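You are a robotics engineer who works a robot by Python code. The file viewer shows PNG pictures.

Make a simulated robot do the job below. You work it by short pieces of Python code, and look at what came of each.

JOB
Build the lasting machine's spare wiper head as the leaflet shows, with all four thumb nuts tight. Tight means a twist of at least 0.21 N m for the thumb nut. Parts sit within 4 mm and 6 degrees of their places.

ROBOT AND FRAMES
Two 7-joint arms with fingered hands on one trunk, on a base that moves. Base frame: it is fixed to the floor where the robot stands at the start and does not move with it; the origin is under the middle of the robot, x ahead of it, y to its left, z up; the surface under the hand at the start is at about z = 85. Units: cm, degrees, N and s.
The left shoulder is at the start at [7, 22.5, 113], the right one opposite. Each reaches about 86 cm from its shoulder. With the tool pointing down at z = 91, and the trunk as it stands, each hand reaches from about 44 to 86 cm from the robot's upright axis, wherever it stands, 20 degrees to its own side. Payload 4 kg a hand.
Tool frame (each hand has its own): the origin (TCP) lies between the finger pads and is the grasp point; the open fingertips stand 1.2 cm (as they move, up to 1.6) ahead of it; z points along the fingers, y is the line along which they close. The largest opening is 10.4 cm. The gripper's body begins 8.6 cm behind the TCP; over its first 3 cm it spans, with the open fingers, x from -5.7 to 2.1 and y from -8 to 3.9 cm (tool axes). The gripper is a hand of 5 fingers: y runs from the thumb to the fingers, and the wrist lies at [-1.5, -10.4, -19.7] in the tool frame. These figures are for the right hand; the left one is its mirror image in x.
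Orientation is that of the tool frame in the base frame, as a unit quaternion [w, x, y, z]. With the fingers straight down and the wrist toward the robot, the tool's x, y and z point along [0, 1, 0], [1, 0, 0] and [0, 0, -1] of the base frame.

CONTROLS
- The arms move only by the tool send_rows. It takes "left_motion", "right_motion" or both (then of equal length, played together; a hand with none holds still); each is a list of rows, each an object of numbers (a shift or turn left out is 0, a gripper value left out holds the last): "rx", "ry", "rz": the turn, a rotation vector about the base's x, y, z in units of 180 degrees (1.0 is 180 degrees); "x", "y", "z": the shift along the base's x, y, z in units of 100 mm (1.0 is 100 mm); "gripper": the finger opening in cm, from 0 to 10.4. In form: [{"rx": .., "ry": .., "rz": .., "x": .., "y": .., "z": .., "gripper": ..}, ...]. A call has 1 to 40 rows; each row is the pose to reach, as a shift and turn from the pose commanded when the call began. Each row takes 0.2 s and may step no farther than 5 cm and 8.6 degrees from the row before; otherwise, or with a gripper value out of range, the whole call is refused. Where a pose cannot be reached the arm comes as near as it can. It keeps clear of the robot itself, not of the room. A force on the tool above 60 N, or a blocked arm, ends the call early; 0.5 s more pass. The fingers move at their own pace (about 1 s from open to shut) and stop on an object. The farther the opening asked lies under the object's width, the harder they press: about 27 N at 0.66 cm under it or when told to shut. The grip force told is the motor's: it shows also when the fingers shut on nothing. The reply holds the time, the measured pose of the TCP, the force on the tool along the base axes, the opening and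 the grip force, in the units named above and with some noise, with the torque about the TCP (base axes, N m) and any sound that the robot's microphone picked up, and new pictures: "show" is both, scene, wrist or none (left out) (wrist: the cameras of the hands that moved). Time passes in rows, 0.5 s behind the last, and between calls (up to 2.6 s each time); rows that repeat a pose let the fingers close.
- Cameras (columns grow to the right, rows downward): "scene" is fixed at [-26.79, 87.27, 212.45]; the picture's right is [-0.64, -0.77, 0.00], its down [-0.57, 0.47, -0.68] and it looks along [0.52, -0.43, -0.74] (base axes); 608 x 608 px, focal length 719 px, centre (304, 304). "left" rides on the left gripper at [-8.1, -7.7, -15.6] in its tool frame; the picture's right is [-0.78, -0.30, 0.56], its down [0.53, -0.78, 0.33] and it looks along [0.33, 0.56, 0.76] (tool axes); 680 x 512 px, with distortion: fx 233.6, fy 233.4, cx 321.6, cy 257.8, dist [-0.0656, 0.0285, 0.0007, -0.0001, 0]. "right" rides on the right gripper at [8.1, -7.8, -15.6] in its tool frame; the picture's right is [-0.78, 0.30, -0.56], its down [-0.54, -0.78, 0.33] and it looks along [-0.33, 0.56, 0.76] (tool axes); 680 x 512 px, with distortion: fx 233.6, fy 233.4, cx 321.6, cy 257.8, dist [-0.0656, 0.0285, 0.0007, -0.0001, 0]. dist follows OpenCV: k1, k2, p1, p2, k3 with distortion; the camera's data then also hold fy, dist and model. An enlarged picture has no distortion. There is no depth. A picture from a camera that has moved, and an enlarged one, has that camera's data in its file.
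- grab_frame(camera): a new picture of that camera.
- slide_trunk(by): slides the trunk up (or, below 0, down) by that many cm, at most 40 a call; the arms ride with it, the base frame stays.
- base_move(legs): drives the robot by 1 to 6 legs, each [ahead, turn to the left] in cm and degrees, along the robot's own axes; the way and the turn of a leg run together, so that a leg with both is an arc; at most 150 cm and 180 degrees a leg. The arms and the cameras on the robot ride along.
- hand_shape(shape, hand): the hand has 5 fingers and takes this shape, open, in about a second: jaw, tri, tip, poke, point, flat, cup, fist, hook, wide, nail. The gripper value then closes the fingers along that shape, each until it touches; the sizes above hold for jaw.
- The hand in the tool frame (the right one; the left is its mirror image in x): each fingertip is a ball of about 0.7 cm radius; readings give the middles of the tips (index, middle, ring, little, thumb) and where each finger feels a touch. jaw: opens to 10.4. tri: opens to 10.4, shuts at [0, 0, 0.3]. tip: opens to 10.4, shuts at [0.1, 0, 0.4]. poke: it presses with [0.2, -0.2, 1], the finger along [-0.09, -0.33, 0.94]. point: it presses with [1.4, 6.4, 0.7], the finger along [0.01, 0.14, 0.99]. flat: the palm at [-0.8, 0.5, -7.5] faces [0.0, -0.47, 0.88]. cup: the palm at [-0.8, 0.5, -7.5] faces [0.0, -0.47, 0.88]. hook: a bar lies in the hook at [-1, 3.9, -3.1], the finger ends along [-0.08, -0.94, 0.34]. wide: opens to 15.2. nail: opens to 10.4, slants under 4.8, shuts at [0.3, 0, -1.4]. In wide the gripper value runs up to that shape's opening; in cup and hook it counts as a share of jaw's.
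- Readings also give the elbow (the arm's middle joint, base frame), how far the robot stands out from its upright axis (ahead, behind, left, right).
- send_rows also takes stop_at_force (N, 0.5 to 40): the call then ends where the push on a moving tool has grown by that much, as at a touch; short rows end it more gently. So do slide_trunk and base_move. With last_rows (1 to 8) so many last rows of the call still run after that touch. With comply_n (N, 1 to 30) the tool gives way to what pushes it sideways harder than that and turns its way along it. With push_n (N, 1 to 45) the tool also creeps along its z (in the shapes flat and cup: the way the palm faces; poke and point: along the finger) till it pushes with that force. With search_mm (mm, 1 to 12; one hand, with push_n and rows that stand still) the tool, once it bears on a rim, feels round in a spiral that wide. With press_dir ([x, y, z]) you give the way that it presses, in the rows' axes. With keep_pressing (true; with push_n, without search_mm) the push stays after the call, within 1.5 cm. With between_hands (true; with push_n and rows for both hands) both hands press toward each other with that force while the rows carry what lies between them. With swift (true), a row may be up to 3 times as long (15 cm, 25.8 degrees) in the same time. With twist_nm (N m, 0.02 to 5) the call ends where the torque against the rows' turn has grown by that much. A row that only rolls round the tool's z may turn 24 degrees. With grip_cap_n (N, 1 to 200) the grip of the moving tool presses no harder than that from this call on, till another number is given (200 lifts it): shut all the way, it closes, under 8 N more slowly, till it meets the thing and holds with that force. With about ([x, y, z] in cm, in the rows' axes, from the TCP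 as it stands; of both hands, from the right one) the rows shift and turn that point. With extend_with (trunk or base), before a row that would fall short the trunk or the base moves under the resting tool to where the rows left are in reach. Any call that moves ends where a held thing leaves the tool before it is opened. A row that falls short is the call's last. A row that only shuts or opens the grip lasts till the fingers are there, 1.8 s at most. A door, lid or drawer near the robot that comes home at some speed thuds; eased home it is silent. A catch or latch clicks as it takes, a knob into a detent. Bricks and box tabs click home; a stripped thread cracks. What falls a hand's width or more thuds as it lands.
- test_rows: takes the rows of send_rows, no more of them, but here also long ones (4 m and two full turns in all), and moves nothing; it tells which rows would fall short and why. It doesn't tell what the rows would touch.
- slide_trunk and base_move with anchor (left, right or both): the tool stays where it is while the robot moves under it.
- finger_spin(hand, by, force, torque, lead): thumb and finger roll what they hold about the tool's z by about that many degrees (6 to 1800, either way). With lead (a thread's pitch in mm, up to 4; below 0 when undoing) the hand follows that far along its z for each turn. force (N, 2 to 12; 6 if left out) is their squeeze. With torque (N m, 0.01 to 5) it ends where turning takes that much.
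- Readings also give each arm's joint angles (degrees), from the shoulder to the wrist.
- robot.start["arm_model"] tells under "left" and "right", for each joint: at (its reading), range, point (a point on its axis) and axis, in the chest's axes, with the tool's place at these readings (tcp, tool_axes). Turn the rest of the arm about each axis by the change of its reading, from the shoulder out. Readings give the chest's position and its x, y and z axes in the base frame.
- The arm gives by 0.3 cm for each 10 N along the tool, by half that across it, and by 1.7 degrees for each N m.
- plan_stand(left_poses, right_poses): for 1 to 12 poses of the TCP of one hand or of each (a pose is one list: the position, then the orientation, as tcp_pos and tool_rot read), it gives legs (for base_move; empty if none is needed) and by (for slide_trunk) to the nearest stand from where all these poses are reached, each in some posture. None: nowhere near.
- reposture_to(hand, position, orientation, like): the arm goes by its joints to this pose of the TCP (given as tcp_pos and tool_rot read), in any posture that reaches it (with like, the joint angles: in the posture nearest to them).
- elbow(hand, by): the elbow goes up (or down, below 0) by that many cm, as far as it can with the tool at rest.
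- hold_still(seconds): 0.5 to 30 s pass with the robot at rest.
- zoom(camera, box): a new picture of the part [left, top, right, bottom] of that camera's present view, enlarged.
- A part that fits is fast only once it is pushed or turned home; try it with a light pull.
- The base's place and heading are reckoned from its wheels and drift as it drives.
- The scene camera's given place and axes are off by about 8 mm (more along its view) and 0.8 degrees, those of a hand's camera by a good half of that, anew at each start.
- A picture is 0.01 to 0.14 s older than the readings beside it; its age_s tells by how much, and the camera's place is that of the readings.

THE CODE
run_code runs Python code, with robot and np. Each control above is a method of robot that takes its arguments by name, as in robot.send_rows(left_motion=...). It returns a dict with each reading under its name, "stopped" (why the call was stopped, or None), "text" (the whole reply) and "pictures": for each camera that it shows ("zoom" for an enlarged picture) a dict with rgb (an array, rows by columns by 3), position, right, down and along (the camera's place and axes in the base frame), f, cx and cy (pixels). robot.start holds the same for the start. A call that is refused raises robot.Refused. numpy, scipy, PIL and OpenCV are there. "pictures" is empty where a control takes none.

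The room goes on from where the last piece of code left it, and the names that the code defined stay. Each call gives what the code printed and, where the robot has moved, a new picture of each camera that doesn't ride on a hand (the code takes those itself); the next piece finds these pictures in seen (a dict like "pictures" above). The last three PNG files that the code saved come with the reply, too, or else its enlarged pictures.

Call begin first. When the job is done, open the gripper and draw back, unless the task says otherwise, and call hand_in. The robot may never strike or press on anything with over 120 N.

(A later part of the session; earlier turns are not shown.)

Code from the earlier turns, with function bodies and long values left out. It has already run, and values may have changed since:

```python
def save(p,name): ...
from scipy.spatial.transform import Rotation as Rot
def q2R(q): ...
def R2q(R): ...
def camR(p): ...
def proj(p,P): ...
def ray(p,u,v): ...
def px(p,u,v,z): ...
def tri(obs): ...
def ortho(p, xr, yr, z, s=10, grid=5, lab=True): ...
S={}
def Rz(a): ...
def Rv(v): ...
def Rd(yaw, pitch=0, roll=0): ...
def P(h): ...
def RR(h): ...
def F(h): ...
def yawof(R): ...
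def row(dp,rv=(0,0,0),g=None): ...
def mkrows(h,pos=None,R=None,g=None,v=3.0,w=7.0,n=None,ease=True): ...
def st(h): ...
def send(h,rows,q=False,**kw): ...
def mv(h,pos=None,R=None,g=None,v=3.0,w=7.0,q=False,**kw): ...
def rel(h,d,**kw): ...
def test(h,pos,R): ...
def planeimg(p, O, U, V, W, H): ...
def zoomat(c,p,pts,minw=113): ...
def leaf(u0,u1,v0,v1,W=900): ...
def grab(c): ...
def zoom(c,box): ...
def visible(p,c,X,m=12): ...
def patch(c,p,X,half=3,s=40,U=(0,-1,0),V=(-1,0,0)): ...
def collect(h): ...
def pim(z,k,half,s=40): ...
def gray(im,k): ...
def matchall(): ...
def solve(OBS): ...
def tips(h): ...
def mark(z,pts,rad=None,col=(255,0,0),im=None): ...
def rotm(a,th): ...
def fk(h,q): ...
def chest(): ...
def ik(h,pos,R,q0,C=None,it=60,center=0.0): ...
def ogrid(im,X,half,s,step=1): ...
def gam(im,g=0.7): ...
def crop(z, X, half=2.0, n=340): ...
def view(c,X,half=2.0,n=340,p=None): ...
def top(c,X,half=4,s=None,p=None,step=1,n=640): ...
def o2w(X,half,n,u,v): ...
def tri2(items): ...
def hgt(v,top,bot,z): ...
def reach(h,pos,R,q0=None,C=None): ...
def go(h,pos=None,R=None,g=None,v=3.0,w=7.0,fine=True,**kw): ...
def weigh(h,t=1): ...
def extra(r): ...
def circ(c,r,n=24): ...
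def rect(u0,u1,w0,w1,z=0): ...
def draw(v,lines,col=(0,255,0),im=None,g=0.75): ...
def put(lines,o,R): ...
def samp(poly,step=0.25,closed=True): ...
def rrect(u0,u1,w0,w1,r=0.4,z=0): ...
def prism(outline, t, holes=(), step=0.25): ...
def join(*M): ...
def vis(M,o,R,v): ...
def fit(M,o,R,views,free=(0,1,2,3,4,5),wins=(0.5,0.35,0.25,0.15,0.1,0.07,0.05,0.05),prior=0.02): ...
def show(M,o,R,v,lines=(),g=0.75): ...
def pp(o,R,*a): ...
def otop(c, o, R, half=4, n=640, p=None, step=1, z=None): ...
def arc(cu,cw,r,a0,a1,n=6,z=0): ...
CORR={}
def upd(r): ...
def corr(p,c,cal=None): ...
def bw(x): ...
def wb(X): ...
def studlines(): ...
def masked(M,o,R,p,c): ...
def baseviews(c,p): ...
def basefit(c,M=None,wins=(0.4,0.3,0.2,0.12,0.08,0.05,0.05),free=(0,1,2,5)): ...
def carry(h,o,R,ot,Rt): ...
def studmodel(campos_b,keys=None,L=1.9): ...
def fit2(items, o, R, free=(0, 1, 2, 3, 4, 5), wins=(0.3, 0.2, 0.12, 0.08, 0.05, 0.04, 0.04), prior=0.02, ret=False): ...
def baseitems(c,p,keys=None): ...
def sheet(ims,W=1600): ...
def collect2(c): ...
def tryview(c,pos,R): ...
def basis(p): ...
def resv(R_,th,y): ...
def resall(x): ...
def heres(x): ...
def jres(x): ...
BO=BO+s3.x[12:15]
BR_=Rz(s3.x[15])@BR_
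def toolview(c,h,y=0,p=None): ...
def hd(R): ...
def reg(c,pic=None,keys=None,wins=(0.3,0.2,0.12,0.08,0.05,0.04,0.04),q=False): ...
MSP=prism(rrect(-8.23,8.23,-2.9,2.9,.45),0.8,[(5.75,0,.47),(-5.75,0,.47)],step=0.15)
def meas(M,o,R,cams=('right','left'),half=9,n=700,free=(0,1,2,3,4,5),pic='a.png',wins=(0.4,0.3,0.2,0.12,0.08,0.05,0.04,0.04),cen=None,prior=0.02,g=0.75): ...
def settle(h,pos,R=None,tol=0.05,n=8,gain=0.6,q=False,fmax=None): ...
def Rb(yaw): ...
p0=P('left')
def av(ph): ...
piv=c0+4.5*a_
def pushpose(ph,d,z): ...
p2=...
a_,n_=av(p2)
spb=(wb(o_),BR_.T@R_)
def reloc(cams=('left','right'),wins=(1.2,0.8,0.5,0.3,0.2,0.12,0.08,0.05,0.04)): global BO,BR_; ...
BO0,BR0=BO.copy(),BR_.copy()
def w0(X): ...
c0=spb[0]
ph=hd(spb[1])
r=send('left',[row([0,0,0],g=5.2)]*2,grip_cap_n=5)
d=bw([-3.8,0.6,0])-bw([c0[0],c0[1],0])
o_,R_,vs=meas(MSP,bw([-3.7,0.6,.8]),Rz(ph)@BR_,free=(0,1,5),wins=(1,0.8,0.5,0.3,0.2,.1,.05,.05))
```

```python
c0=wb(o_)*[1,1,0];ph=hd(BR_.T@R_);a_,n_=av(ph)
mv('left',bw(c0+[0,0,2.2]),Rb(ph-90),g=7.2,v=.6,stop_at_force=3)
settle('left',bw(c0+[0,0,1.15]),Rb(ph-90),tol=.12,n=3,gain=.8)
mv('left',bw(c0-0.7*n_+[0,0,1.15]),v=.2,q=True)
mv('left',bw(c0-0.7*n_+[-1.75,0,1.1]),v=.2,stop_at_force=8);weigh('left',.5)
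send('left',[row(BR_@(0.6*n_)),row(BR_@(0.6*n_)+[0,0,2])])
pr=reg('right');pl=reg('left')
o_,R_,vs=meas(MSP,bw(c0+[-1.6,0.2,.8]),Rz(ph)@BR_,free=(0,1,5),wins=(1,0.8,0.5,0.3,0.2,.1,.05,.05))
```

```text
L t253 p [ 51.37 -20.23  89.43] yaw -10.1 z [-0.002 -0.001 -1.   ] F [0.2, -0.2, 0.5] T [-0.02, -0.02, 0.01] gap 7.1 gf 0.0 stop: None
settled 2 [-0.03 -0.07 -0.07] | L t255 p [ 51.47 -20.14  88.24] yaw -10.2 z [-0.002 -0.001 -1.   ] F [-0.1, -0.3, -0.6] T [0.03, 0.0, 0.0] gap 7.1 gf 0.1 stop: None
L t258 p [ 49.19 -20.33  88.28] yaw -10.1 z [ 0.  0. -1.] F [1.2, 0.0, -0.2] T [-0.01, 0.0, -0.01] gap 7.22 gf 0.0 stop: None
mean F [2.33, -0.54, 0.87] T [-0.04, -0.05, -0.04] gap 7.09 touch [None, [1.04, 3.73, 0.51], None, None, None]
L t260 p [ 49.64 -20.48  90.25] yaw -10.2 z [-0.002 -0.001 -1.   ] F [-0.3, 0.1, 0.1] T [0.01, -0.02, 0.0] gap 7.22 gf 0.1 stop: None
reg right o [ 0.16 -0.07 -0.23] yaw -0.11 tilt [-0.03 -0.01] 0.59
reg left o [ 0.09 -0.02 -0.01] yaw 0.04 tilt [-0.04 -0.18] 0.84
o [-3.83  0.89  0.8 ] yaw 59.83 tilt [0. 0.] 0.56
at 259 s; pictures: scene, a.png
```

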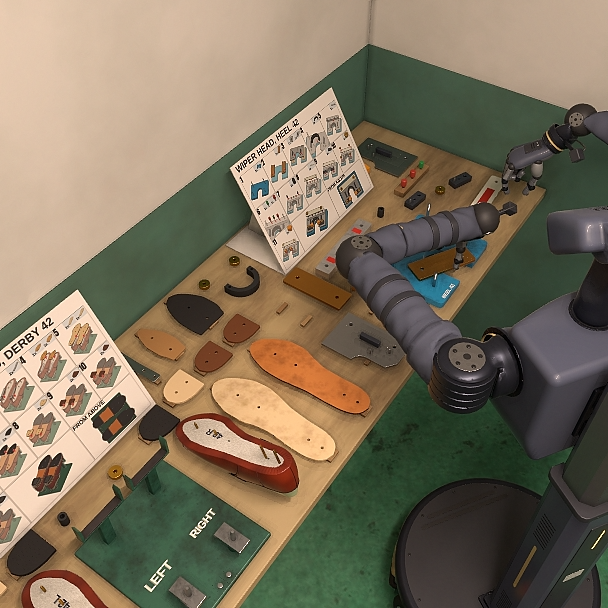

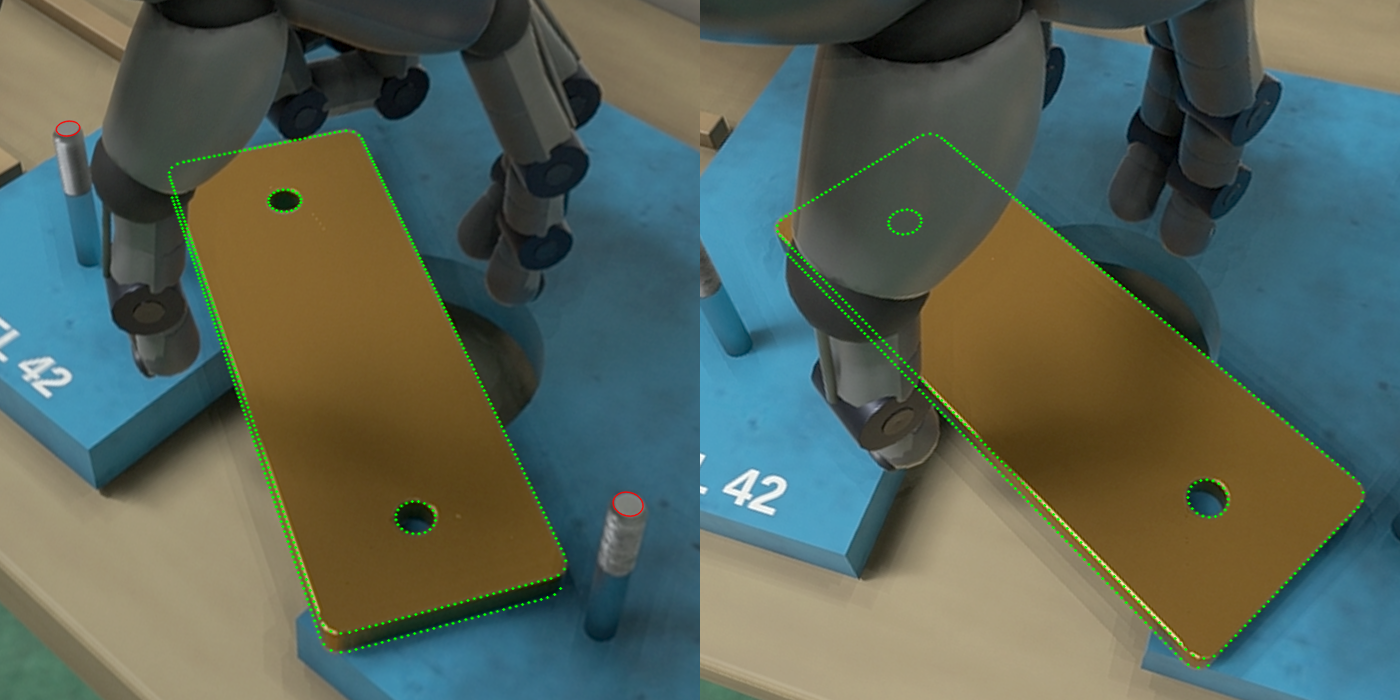

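```python
c0=wb(o_)*[1,1,0];ph=hd(BR_.T@R_);Rsp=R_.copy()
settle('left',bw(c0+[0,0,2.0]),Rb(ph-90),tol=.12,n=3,gain=.9)
send('left',[row([0,0,0],g=6.6)],q=True)
mv('left',bw(c0+[0,0,0.35]),v=.2,stop_at_force=3)
r=send('left',[row([0,0,0],g=4.6)]*2,grip_cap_n=14);weigh('left',.5);print(wb(P('left')).round(2),S['left_fingertips'])
send('left',[row([0,0,0.2*i]) for i in range(1,7)]);weigh('left',2);print(wb(P('left')).round(2),S['left_fingertips'])
pr=reg('right');pl=reg('left')
o_,R_,vs=meas(MSP,bw(c0+[0,0,1.8]),Rsp)
print('part in tool',(RR('left').T@(o_-P('left'))).round(2))
```

```text
settled 2 [ 0.02  0.01 -0.02] | L t261 p [ 49.91 -20.03  89.14] yaw -14.2 z [-0.001  0.002 -1.   ] F [0.3, -0.3, 1.1] T [0.03, -0.01, -0.02] gap 7.23 gf 0.0 stop: None
L t264 p [ 49.86 -20.11  88.21] yaw -14.2 z [-0.002  0.003 -1.   ] F [0.2, -0.5, 1.1] T [0.0, 0.04, -0.02] gap 6.65 gf 0.1 stop: stopped in row 7 (left hand): the force on the tool changed by as much as was asked; the commanded pose now lies on the row's line, as far along as the tool got
  > stopped in row 7 (left hand): the force on the tool changed by as much as was asked; the commanded pose now lies on the row's line, as far along as the tool got
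L t265 p [ 49.9  -20.11  88.16] yaw -14.2 z [-0.001  0.002 -1.   ] F [1.1, -0.1, -0.1] T [0.01, 0.01, -0.05] gap 5.21 gf 14.1 stop: None
mean F [1.03, -1.18, -0.11] T [0.0, -0.01, -0.02] gap 5.21 touch [[-0.84, 2.97, 0.35], [0.9, 2.97, 0.39], None, None, [0.01, -2.84, 0.33]]
[-3.85  0.81  1.  ] [[-0.87, 3.38, 0.48], [0.95, 3.42, 0.42], [2.45, -0.6, -6.51], [3.63, -0.66, -7.04], [-0.04, -3.27, 0.33]]
L t268 p [ 49.96 -20.1   89.19] yaw -14.2 z [-0.003  0.    -1.   ] F [0.1, 0.0, 0.2] T [0.0, 0.0, 0.02] gap 4.52 gf 0.0 stop: stopped in row 6 (left hand): the held thing left the tool; the commanded pose is now the measured one
  > stopped in row 6 (left hand): the held thing left the tool; the commanded pose is now the measured one
mean F [-0.17, 0.14, 0.03] T [-0.02, 0.01, 0.03] gap 4.61 touch None
[-3.79  0.82  2.01] [[-0.9, 2.92, 0.44], [0.92, 2.94, 0.42], [2.46, -0.75, -5.48], [3.61, -0.84, -6.23], [-0.03, -3.12, 0.3]]
reg right o [ 0.15 -0.06 -0.22] yaw -0.12 tilt [-0.03  0.04] 0.62
reg left o [-0.08  0.   -0.07] yaw -0.00 tilt [-0.07 -0.09] 0.81
o [-3.86  0.91  1.23] yaw 56.81 tilt [-12.76   7.52] 0.36
part in tool [ 0.04 -0.11  0.78]
at 270 s; pictures: scene, a.png
```

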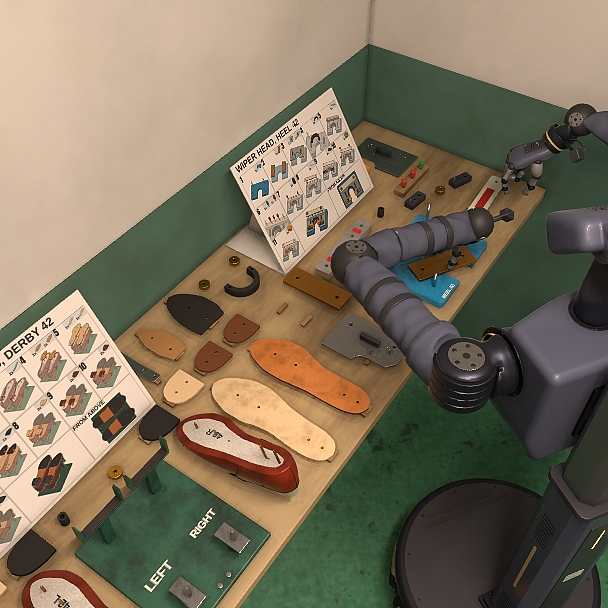

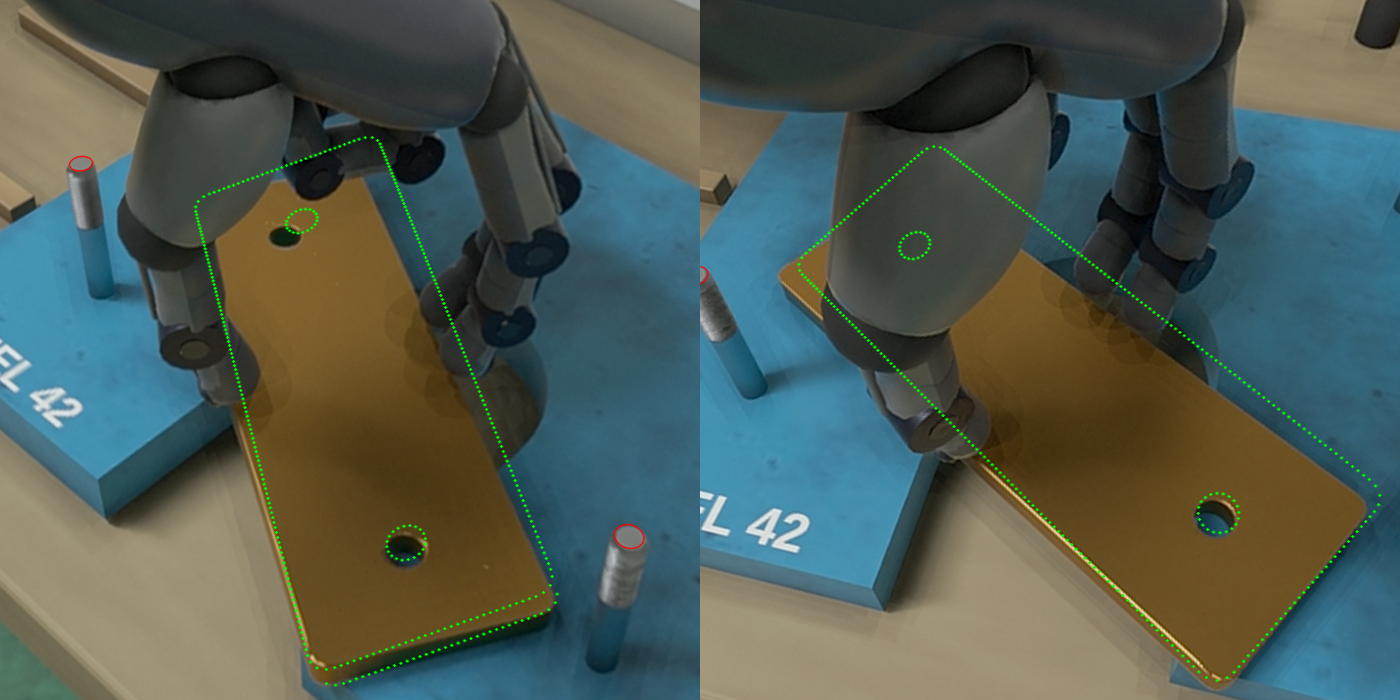

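```python
a_,n_=av(ph)
send('left',[row([0,0,0.2],g=6.9)],q=True)
settle('left',bw(c0+[0,0,1.9]),Rb(ph-90),tol=.12,n=3,gain=.9,q=True)
mv('left',bw(c0+[0,0,1.15]),v=.2,q=True)
mv('left',bw(c0+0.85*n_-0.2*a_+[0,0,1.15]),v=.15,stop_at_force=6);weigh('left',.5)
mv('left',bw(c0+0.45*n_-0.1*a_+[0,0,1.15]),g=6.5,v=.15)
pr=reg('right',q=True);pl=reg('left',q=True)
o_,R_,vs=meas(MSP,bw(c0+0.3*n_+[0,0,.8]),Rsp,free=(0,1,5),pic=None)
c0=wb(o_)*[1,1,0];ph=hd(BR_.T@R_);Rsp=R_.copy()
settle('left',bw(c0+0.1*n_+[0,0,1.15]),Rb(ph-90),tol=.1,n=3,gain=.9)
mv('left',bw(c0+0.1*n_+[0,0,0.35]),v=.1,stop_at_force=4);weigh('left',.5);print(wb(P('left')).round(2))
save(np.hstack([gam(view(c,P('left'),6,600)['rgb']) for c in('right','left')]),'a.png')
```

```text
L t273 p [ 50.59 -20.39  88.37] yaw -14.2 z [-0.003  0.    -1.   ] F [-1.2, 1.2, 1.5] T [0.04, 0.04, -0.02] gap 6.76 gf 0.0 stop: None
mean F [-0.79, 0.87, 0.6] T [0.02, 0.03, -0.01] gap 7.03 touch [None, None, None, None, [0.01, -3.69, 0.53]]
L t275 p [ 50.38 -20.18  88.1 ] yaw -14.3 z [-0.001  0.002 -1.   ] F [0.4, -0.2, 0.2] T [0.03, 0.01, 0.02] gap 6.61 gf 0.2 stop: None
o [-3.42  0.65  0.8 ] yaw 60.95 tilt [0. 0.] 0.53
settled 2 [-0.06 -0.07  0.01] | L t276 p [ 50.39 -20.25  88.32] yaw -13.2 z [-0.002 -0.001 -1.   ] F [0.2, -0.3, 0.8] T [0.05, -0.04, 0.01] gap 6.52 gf 0.0 stop: None
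L t278 p [ 50.42 -20.09  87.62] yaw -13.2 z [-0.002 -0.001 -1.   ] F [-0.7, -0.1, 0.4] T [0.01, -0.02, 0.0] gap 6.51 gf 0.1 stop: None
mean F [-0.4, 0.17, 0.52] T [-0.01, -0.06, 0.01] gap 6.51 touch [None, [1.13, 4.67, 0.62], None, None, None]
[-3.33  0.71  0.45]
at 279 s; pictures: scene, a.png
```

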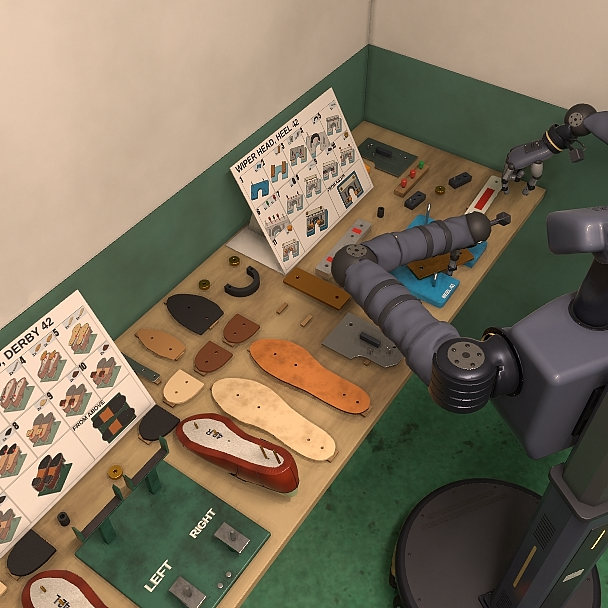

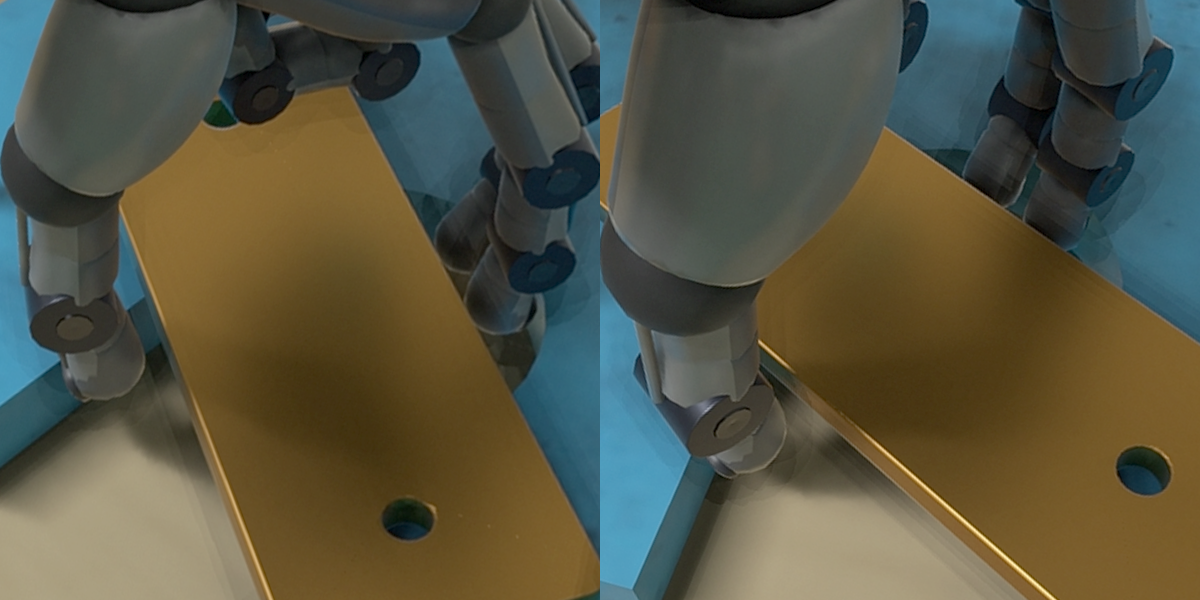

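```python
send('left',[row([0,0,0],g=6.1)]+[row(BR_@(-0.1*n_)+[0,0,-0.15])]*2);print(wb(P('left')).round(2))
r=send('left',[row([0,0,0],g=4.6)]*2,grip_cap_n=14);weigh('left',.5);print(wb(P('left')).round(2),S['left_fingertips'])
send('left',[row([0,0,0.2*i]) for i in range(1,7)]);weigh('left',2);print(wb(P('left')).round(2),S['left_fingertips'])
pr=reg('right');pl=reg('left')
o_,R_,vs=meas(MSP,bw(c0+[0,0,1.9]),Rsp)
print('part in tool',(RR('left').T@(o_-P('left'))).round(2))
```

```text
L t280 p [ 50.35 -20.05  87.36] yaw -13.2 z [-0.002 -0.001 -1.   ] F [0.7, 0.3, 0.1] T [-0.01, 0.01, 0.0] gap 6.13 gf 0.0 stop: None
[-3.39  0.75  0.2 ]
L t281 p [ 50.26 -20.16  87.35] yaw -13.2 z [-0.003  0.    -1.   ] F [2.2, -0.3, 0.3] T [-0.01, 0.05, 0.02] gap 5.24 gf 13.7 stop: None
mean F [1.3, -0.53, -0.09] T [0.0, 0.04, -0.03] gap 5.24 touch [[-0.76, 2.99, 0.38], [0.95, 3.06, 0.44], None, None, [0.05, -2.71, 0.22]]
[-3.51  0.67  0.19] [[-0.76, 3.44, 0.41], [0.95, 3.48, 0.36], [2.44, -0.59, -6.53], [3.61, -0.62, -7.08], [-0.02, -3.39, 0.21]]
L t283 p [ 50.39 -20.05  88.54] yaw -13.2 z [-0.003  0.    -1.   ] F [-0.3, 1.1, -6.6] T [0.01, 0.01, 0.03] gap 5.16 gf 13.8 stop: None
mean F [0.04, -0.2, -6.33] T [0.0, 0.05, 0.0] gap 5.12 touch [[-0.88, 2.84, 0.42], [0.92, 2.95, 0.38], None, None, [-0.08, -2.97, 0.39]]
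[-3.36  0.79  1.33] [[-0.86, 3.35, 0.43], [0.78, 3.33, 0.43], [2.49, -0.48, -6.52], [3.7, -0.43, -6.93], [-0.08, -3.38, 0.3]]
reg right o [ 0.11  0.   -0.02] yaw -0.09 tilt [-0.02 -0.06] 0.62
reg left o [ 0.02 -0.17 -0.04] yaw -0.06 tilt [-0.06 -0.17] 0.8
o [-3.49  0.69  1.81] yaw 60.70 tilt [ 0.54 -1.13] 0.51
part in tool [-0.15 -0.07 -0.48]
at 285 s; pictures: scene, a.png
```

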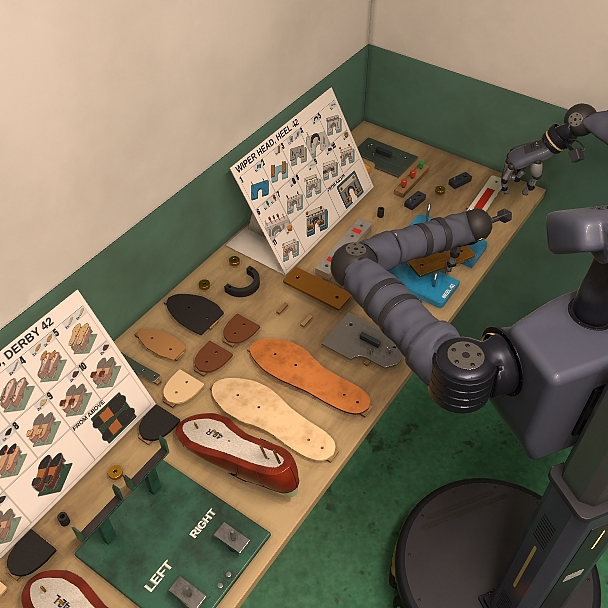

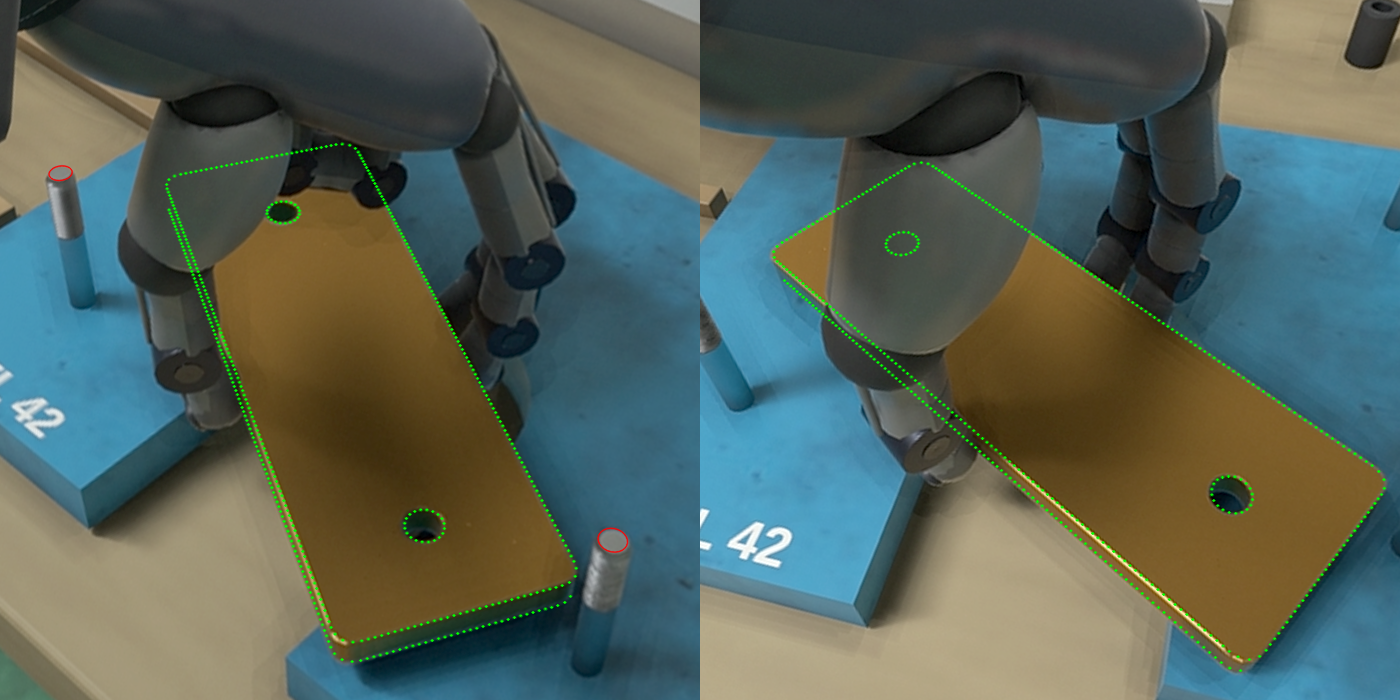

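```python
def intool(h,o,R): return RR(h).T@(o-P(h)),RR(h).T@R
def partpose(h,G): return P(h)+RR(h)@G[0],RR(h)@G[1]
def toolfor(G,o,R): Rt=R@G[1].T;return np.array(o,float)-Rt@G[0],Rt
G=intool('left',o_,R_)
weigh('left',8)
o_,R_,vs=meas(MSP,*partpose('left',G),pic=None);print(intool('left',o_,R_)[0].round(2))
rel('left',[0,0,9.5],v=1.0)
go('left',*toolfor(G,bw([0,8.75,10.6]),BR_),v=1.5,w=4,fine=False)
go('right',[47,-34,100],Rd(55),fine=False)
weigh('left',1)
pr=reg('right');pl=reg('left')
o_,R_,vs=meas(MSP,*partpose('left',G));print(intool('left',o_,R_)[0].round(2))
```

```text
mean F [0.02, 0.02, -6.4] T [0.02, -0.02, -0.01] gap 5.08 touch [[-0.88, 2.9, 0.37], [0.89, 2.95, 0.38], None, None, [-0.04, -2.88, 0.27]]
o [-3.51  0.55  1.93] yaw 60.53 tilt [ 1.39 -0.32] 0.5
[-0.27 -0.01 -0.6 ]
L t296 p [ 50.25 -20.    98.03] yaw -13.2 z [-0.003  0.    -1.   ] F [0.2, -0.6, -5.3] T [0.01, -0.03, 0.01] gap 5.08 gf 13.9 stop: None
L t300 p [ 51.8  -11.52  97.31] yaw -73.6 z [-0.011 -0.02  -1.   ] F [-0.6, -0.7, -6.0] T [-0.01, 0.02, -0.01] gap 5.13 gf 13.8 stop: None
R t301 p [ 46.94 -34.13 100.26] yaw 55.0 z [ 0.    -0.006 -1.   ] F [0.1, 0.3, -0.3] T [0.02, -0.02, -0.01] gap 2.8 gf 0.1 stop: None
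mean F [0.07, 0.17, -6.35] T [-0.01, 0.02, 0.05] gap 5.13 touch [[-0.79, 2.88, 0.47], [0.87, 2.99, 0.36], None, None, [-0.01, -2.84, 0.33]]
reg right o [ 0.01  0.09 -0.03] yaw -0.05 tilt [ 0.04 -0.03] 0.91
reg left o [ 0.09  0.06 -0.08] yaw 0.03 tilt [ 0.03 -0.08] 0.74
o [ 0.12  8.69 10.52] yaw 0.18 tilt [-1.5   0.82] 0.6
[-0.39 -0.13 -0.38]
at 302 s; pictures: scene, a.png
```

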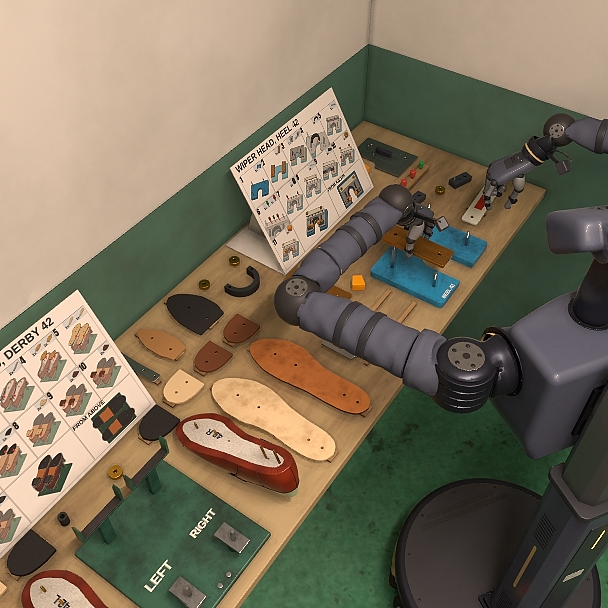

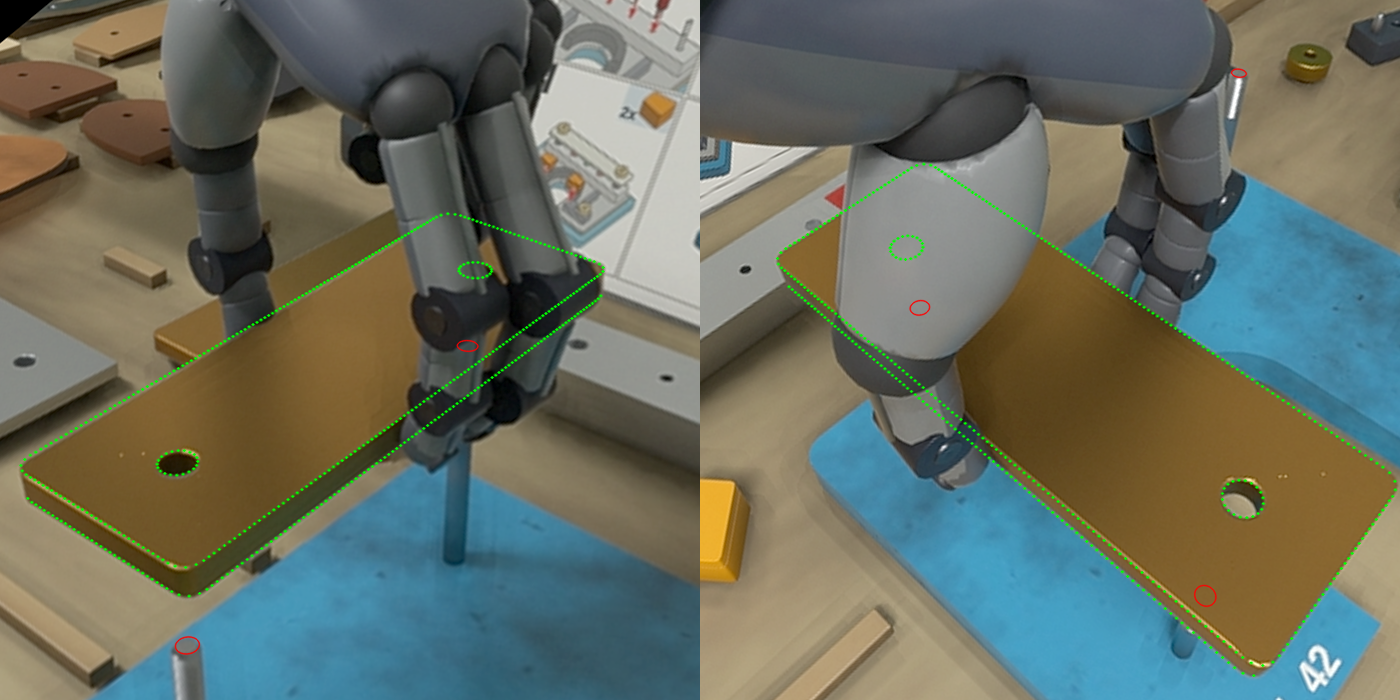

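```python
def stepf(h,d,rv=(0,0,0),n=3):
    r=send(h,[row(d,rv)]*n,q=True)
    if r['stopped']: print('STOP',r['stopped']);raise RuntimeError('stop')
    return np.array(r.get(h+'_mean force',r[h+'_wrist_force']),float)
def feed(h,G,hp,tgt,z_to,F0,Rt=None,dz=0.1,tol=0.06,fz=0.9,fl=4,gain=0.7,tries=4,verbose=True,tolr=0.35):
    # hp: point of the part; tgt: its aim (u,w) on the base; goes down till its height is z_to; returns 'done' or 'touch'
    hp=np.array(hp,float);k=0;log=[]
    for it in range(120):
        o,R=partpose(h,G);X=o+R@hp;x=wb(X);e=np.array([tgt[0]-x[0],tgt[1]-x[1],0])
        rv=np.zeros(3)
        if Rt is not None:
            rv=np.degrees(Rot.from_matrix(Rt@R.T).as_rotvec());rv=rv*gain*(np.abs(rv)>tolr)
        ok=np.linalg.norm(e)<tol*(1+0.25*k) and not rv.any()
        if x[2]<=z_to+0.03 and (ok or k>=tries): res='done';break
        d=BR_@e*gain*(not ok)+(Rv(rv)-np.eye(3))@(P(h)-X)
        if ok or k>=tries+4:
            d=d-[0,0,min(dz,max(x[2]-z_to,0.05))];k=0
        else: k+=1
        f=stepf(h,d,rv)-F0
        o,R=partpose(h,G);x=wb(o+R@hp);log.append('(%.2f %.2f z%.2f|%.1f %.1f %.1f)'%(x[0]-tgt[0],x[1]-tgt[1],x[2],*(BR_.T@f)))
        if f[2]>fz or np.linalg.norm(f[:2])>fl:
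            f2=stepf(h,[0,0,0],n=4)-F0
            if f2[2]>fz*.8 or np.linalg.norm(f2[:2])>fl: res='touch';break
    else: res='timeout'
    print(res,len(log),' '.join(log[-(14 if verbose else 2):]));return res
G=intool('left',o_,R_)
mv('left',*toolfor(G,bw([0,8.75,9.8]),BR_),q=True)
F0=weigh('left',2)
feed('left',G,[5.75,0,-.8],[5.75,8.75],8.6,F0,BR_,dz=.3,verbose=False)
pr=reg('right');pl=reg('left')
o_,R_,vs=meas(MSP,*partpose('left',G));G=intool('left',o_,R_);print(G[0].round(2),wb(o_+R_@[5.75,0,-.8]).round(2))
feed('left',G,[5.75,0,-.8],[5.75,8.75],7.5,F0)
```

```text
mean F [0.06, 0.11, -6.19] T [0.03, -0.05, -0.02] gap 5.09 touch [[-0.88, 2.83, 0.41], [0.92, 2.86, 0.32], None, None, [0.02, -2.92, 0.37]]
done 8 (-0.03 -0.03 z8.78|-0.1 -0.3 -0.3) (0.01 -0.03 z8.60|0.2 -0.0 -0.1)
reg right o [ 0.01  0.08 -0.03] yaw -0.04 tilt [ 0.02 -0.04] 0.81
reg left o [ 0.06 -0.1  -0.09] yaw -0.11 tilt [ 0.06 -0.17] 0.79
o [0.07 8.63 9.41] yaw 0.08 tilt [ 0.42 -0.22] 0.61
[-0.33 -0.05 -0.39] [5.81 8.64 8.57]
done 28 (-0.04 -0.07 z7.97|0.2 -0.1 -0.0) (-0.08 -0.03 z7.88|-0.1 -0.2 -0.0) (0.00 0.02 z7.80|-0.3 -0.5 -0.3) (0.05 -0.01 z7.78|-0.4 -0.6 -0.1) (-0.09 -0.01 z7.70|-0.9 0.1 0.5) (0.03 0.09 z7.85|-0.7 -0.6 -0.8) (0.02 0.12 z7.85|-0.1 0.2 -0.1) (0.01 -0.29 z7.71|-0.2 -0.2 -0.3) (0.17 0.10 z7.67|0.1 -0.3 -0.1) (-0.14 0.14 z7.73|0.1 -0.3 -0.2) (-0.07 -0.03 z7.55|-0.2 0.7 -0.2) (-0.04 -0.06 z7.55|-0.2 0.4 -0.2) (-0.05 -0.06 z7.55|-0.2 0.3 -0.2) (-0.06 -0.03 z7.49|0.1 -0.0 -0.3)
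at 331 s; pictures: scene, a.png
```

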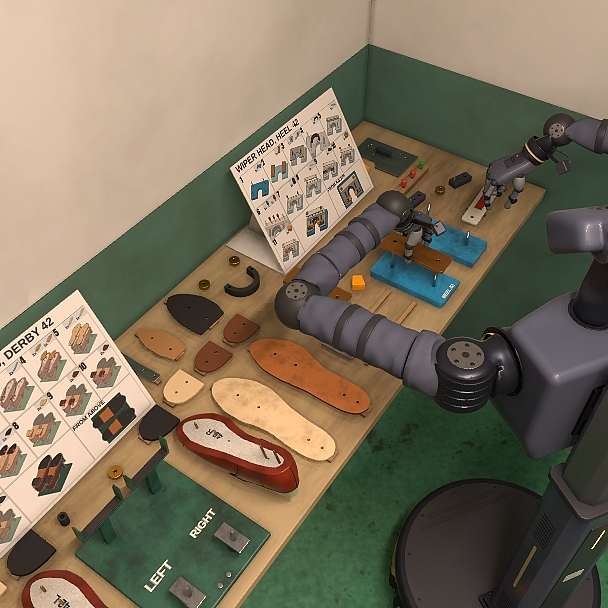

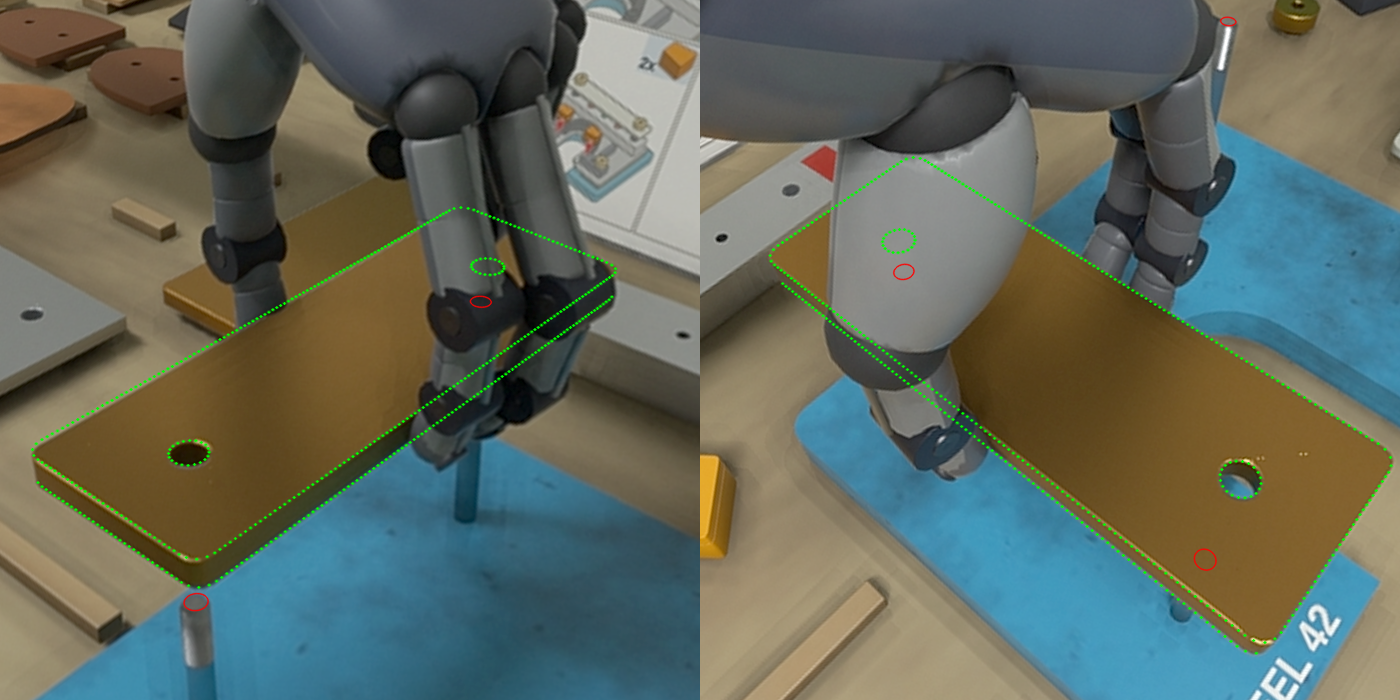

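```python
res=feed('left',G,[5.75,0,-.8],[5.75,8.75],5.2,F0,dz=.3,tol=.15,fz=1.2,verbose=False)
assert res=='done'
pr=reg('right');pl=reg('left')
o_,R_,vs=meas(MSP,*partpose('left',G));G=intool('left',o_,R_);print(G[0].round(2),wb(o_+R_@[-5.75,0,-.8]).round(2))
res=feed('left',G,[-5.75,0,-.8],[-5.75,8.75],4.9,F0,BR_,tolr=0.5,tol=.07,dz=.15)
if res=='done': res=feed('left',G,[-5.75,0,-.8],[-5.75,8.75],4.1,F0,tol=.08)
```

```text
done 9 (0.15 0.01 z5.27|0.6 -0.4 -0.1) (-0.06 -0.03 z5.19|-0.3 -0.3 -0.3)
reg right o [ 0.02  0.08 -0.02] yaw -0.05 tilt [ 0.05 -0.06] 0.74
reg left o [ 0.08 -0.06 -0.03] yaw -0.06 tilt [ 0.   -0.05] 0.83
o [-0.06  8.78  6.1 ] yaw 0.14 tilt [-0.86 -0.16] 0.56
[-0.34 -0.11 -0.44] [-5.79  8.76  5.21]
done 12 (-0.05 0.07 z5.30|-0.1 0.1 0.4) (-0.03 0.05 z5.28|-1.0 0.7 -0.5) (0.05 0.16 z5.32|-0.6 0.6 0.2) (0.03 -0.14 z5.10|0.2 1.1 -0.0) (0.00 -0.14 z5.10|0.4 1.1 0.5) (0.07 -0.07 z5.10|-0.6 0.4 -0.2) (-0.02 -0.01 z5.14|-0.2 -0.0 -0.0) (0.12 -0.05 z4.99|-0.3 1.0 0.2) (-0.09 0.11 z4.95|-0.5 0.3 -0.4) (-0.09 0.04 z4.96|-0.0 0.4 -0.5) (-0.10 -0.02 z4.92|0.1 1.2 -0.1) (-0.00 -0.01 z4.88|-0.4 2.1 0.1)
done 15 (-0.13 -0.02 z4.82|0.4 1.1 -0.3) (-0.07 -0.00 z4.81|-0.3 1.5 0.2) (0.09 -0.06 z4.76|-0.6 1.6 0.3) (-0.07 0.04 z4.89|0.2 1.2 0.3) (-0.03 0.13 z4.58|-0.1 1.0 -0.2) (-0.04 0.09 z4.59|-0.0 2.1 -1.1) (-0.04 0.09 z4.59|0.4 2.4 -0.0) (0.02 -0.02 z4.55|-0.4 4.0 0.4) (0.05 -0.01 z4.51|-0.0 3.3 0.8) (-0.01 -0.05 z4.32|-0.2 1.7 0.7) (-0.03 -0.10 z4.30|-0.3 2.8 0.7) (-0.01 -0.09 z4.28|-0.6 2.2 0.4) (0.10 -0.07 z4.05|-0.5 2.3 0.6) (-0.00 0.04 z4.10|-0.0 1.0 -0.6)
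at 358 s; pictures: scene, a.png
```

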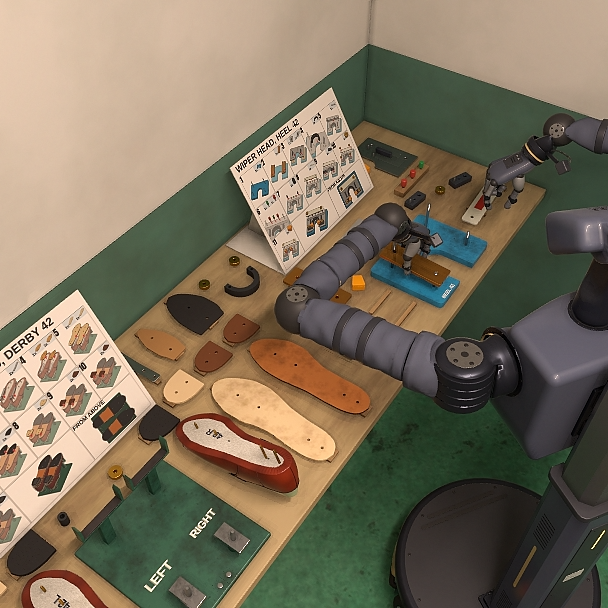

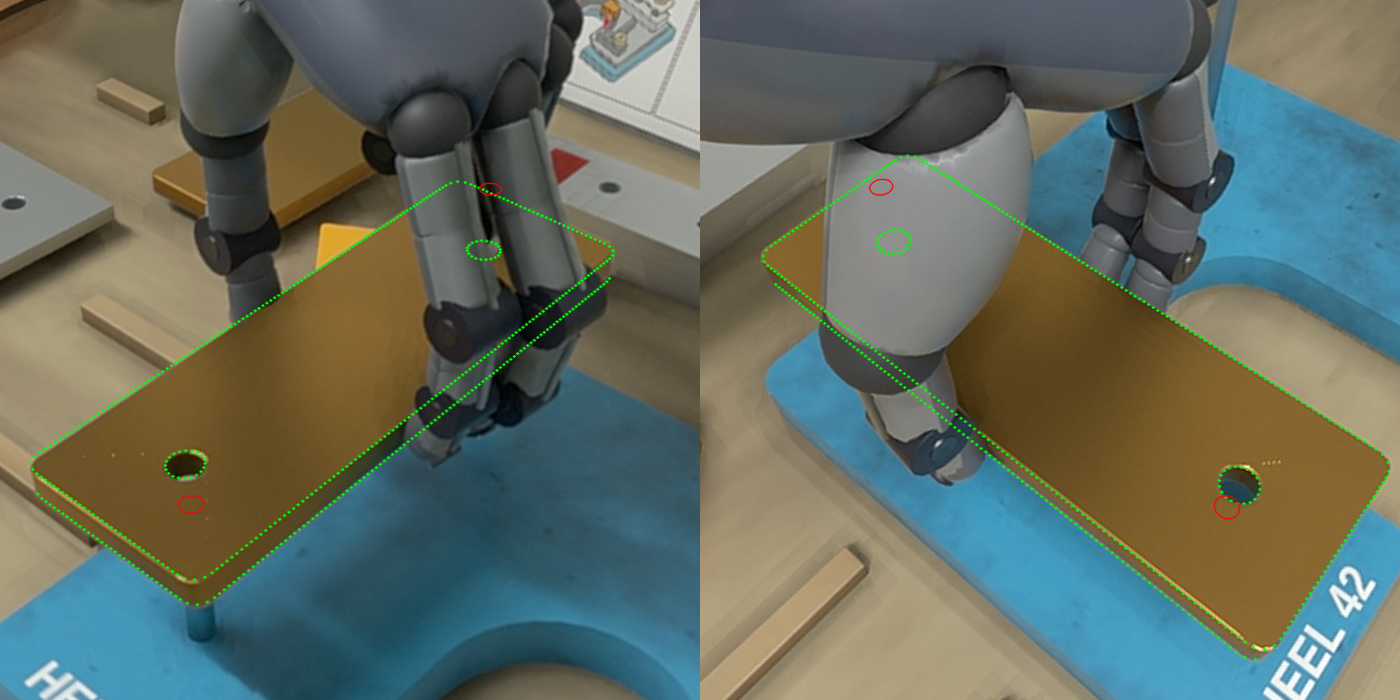

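```python
def lower(h,G,hp,z_to,F0,dz=0.3,fz=2.0,kf=0.025,n=40):
    log=[];f=np.zeros(3);res='timeout'
    for it in range(n):
        o,R=partpose(h,G);x=wb(o+R@np.array(hp,float))
        if x[2]<=z_to+.05: res='done';break
        d=np.clip(np.r_[f[:2]*(np.abs(f[:2])>0.6),0]*kf,-.12,.12)-[0,0,min(dz,x[2]-z_to)]
        f=stepf(h,d)-F0;o,R=partpose(h,G);x=wb(o+R@np.array(hp,float));log.append('(%.2f %.2f z%.2f|%.1f %.1f %.1f)'%(*x,*(BR_.T@f)))
        if f[2]>fz: res='touch';break
    print(res,' '.join(log));return res
stepf('left',BR_@[0,.06,0])
res=lower('left',G,[0,0,-.8],0.8,F0);weigh('left',.5)
save(np.hstack([gam(view(c,bw([0,8.75,3]),9,600)['rgb']) for c in('right','left')]),'a.png')
```

```text
done (-0.05 8.81 z3.85|0.4 0.2 0.1) (-0.05 8.81 z3.54|0.1 0.1 0.0) (-0.01 8.85 z3.15|0.4 -0.1 -0.4) (0.10 8.79 z3.07|0.1 -0.4 -0.2) (0.05 8.88 z2.75|-0.0 -0.1 -0.5) (-0.05 8.69 z2.29|-0.1 -0.2 0.1) (-0.02 8.74 z2.08|0.2 -0.2 -0.5) (0.04 8.80 z1.79|0.4 0.2 -0.6) (0.03 8.84 z1.40|-0.4 0.7 -0.1) (-0.04 8.86 z1.08|0.3 0.0 0.0) (0.01 8.59 z0.83|0.6 0.5 0.3)
mean F [-0.18, 0.34, -6.03] T [-0.04, 0.02, 0.03] gap 5.05 touch [[-0.89, 2.96, 0.45], [0.94, 2.87, 0.35], None, None, [0.08, -2.87, 0.26]]
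at 367 s; pictures: scene, a.png
```

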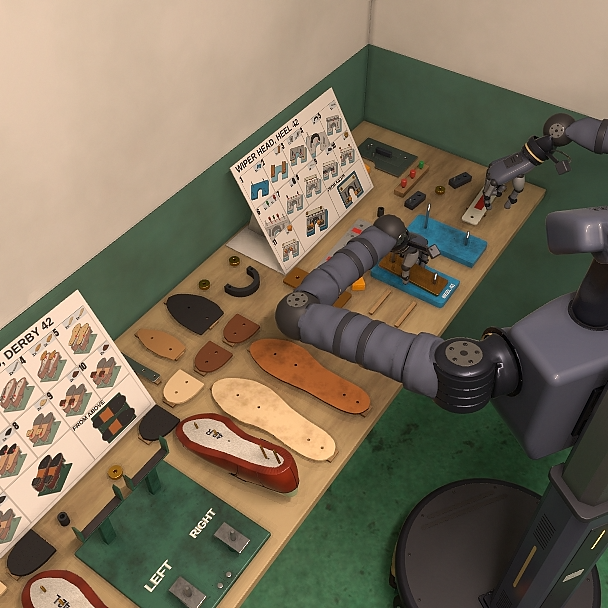

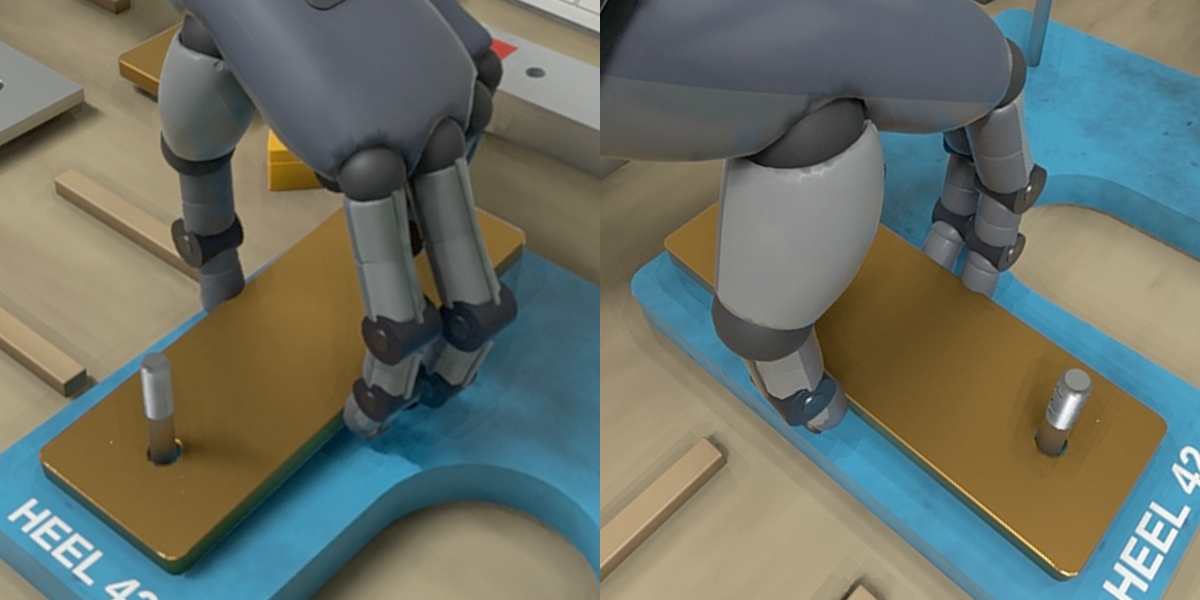

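```python
send('left',[row([0,0,-.1],g=5.6)]*2+[row([0,0,-.1],g=6.0)]*2+[row([0,0,-.1],g=6.9)]*2)
send('left',[row([0,0,z]) for z in(.5,1,2,3.5,5,7,9,11,12)],stop_at_force=5)
pr=reg('right',q=True);pl=reg('left',q=True)
o_,R_,vs=meas(MSP,bw([0,8.75,.8]),BR_,pic=None)
im1=show(MSP,o_,R_,vs[0])
oB=w0([63.81,8.92,86.85]);RB=BR_@Rz(15.75-16.19)
go('left',oB+[0,0,9]-2*BR_[:,0],Rb(-90),fine=False)
o_,R_,vs=meas(MSP,oB,RB,cams=('left',),free=(0,1,5),pic=None)
save(np.hstack([im1,show(MSP,o_,R_,vs[0])]),'a.png')
save(otop('left',o_,R_,8,700),'b.png')
```

```text
L t369 p [ 51.77 -11.57  88.29] yaw -74.4 z [-0.052 -0.015 -0.999] F [0.2, -0.5, 0.7] T [0.01, 0.0, 0.0] gap 6.78 gf 0.0 stop: None
L t375 p [ 51.68 -11.47 100.24] yaw -74.2 z [-0.054 -0.02  -0.998] F [-0.1, 0.1, -0.3] T [-0.02, 0.0, -0.02] gap 6.78 gf 0.1 stop: None
o [-0.02  8.77  0.78] yaw 0.31 tilt [0.04 0.32] 0.75
L t377 p [61.9   7.88 95.79] yaw -74.3 z [-0.004 -0.003 -1.   ] F [0.1, 0.7, 0.2] T [0.01, 0.04, 0.0] gap 6.78 gf 0.0 stop: None
o [17.5  24.45 -0.31] yaw -0.48 tilt [0. 0.] 0.5
at 377 s; pictures: scene, a.png, b.png
```

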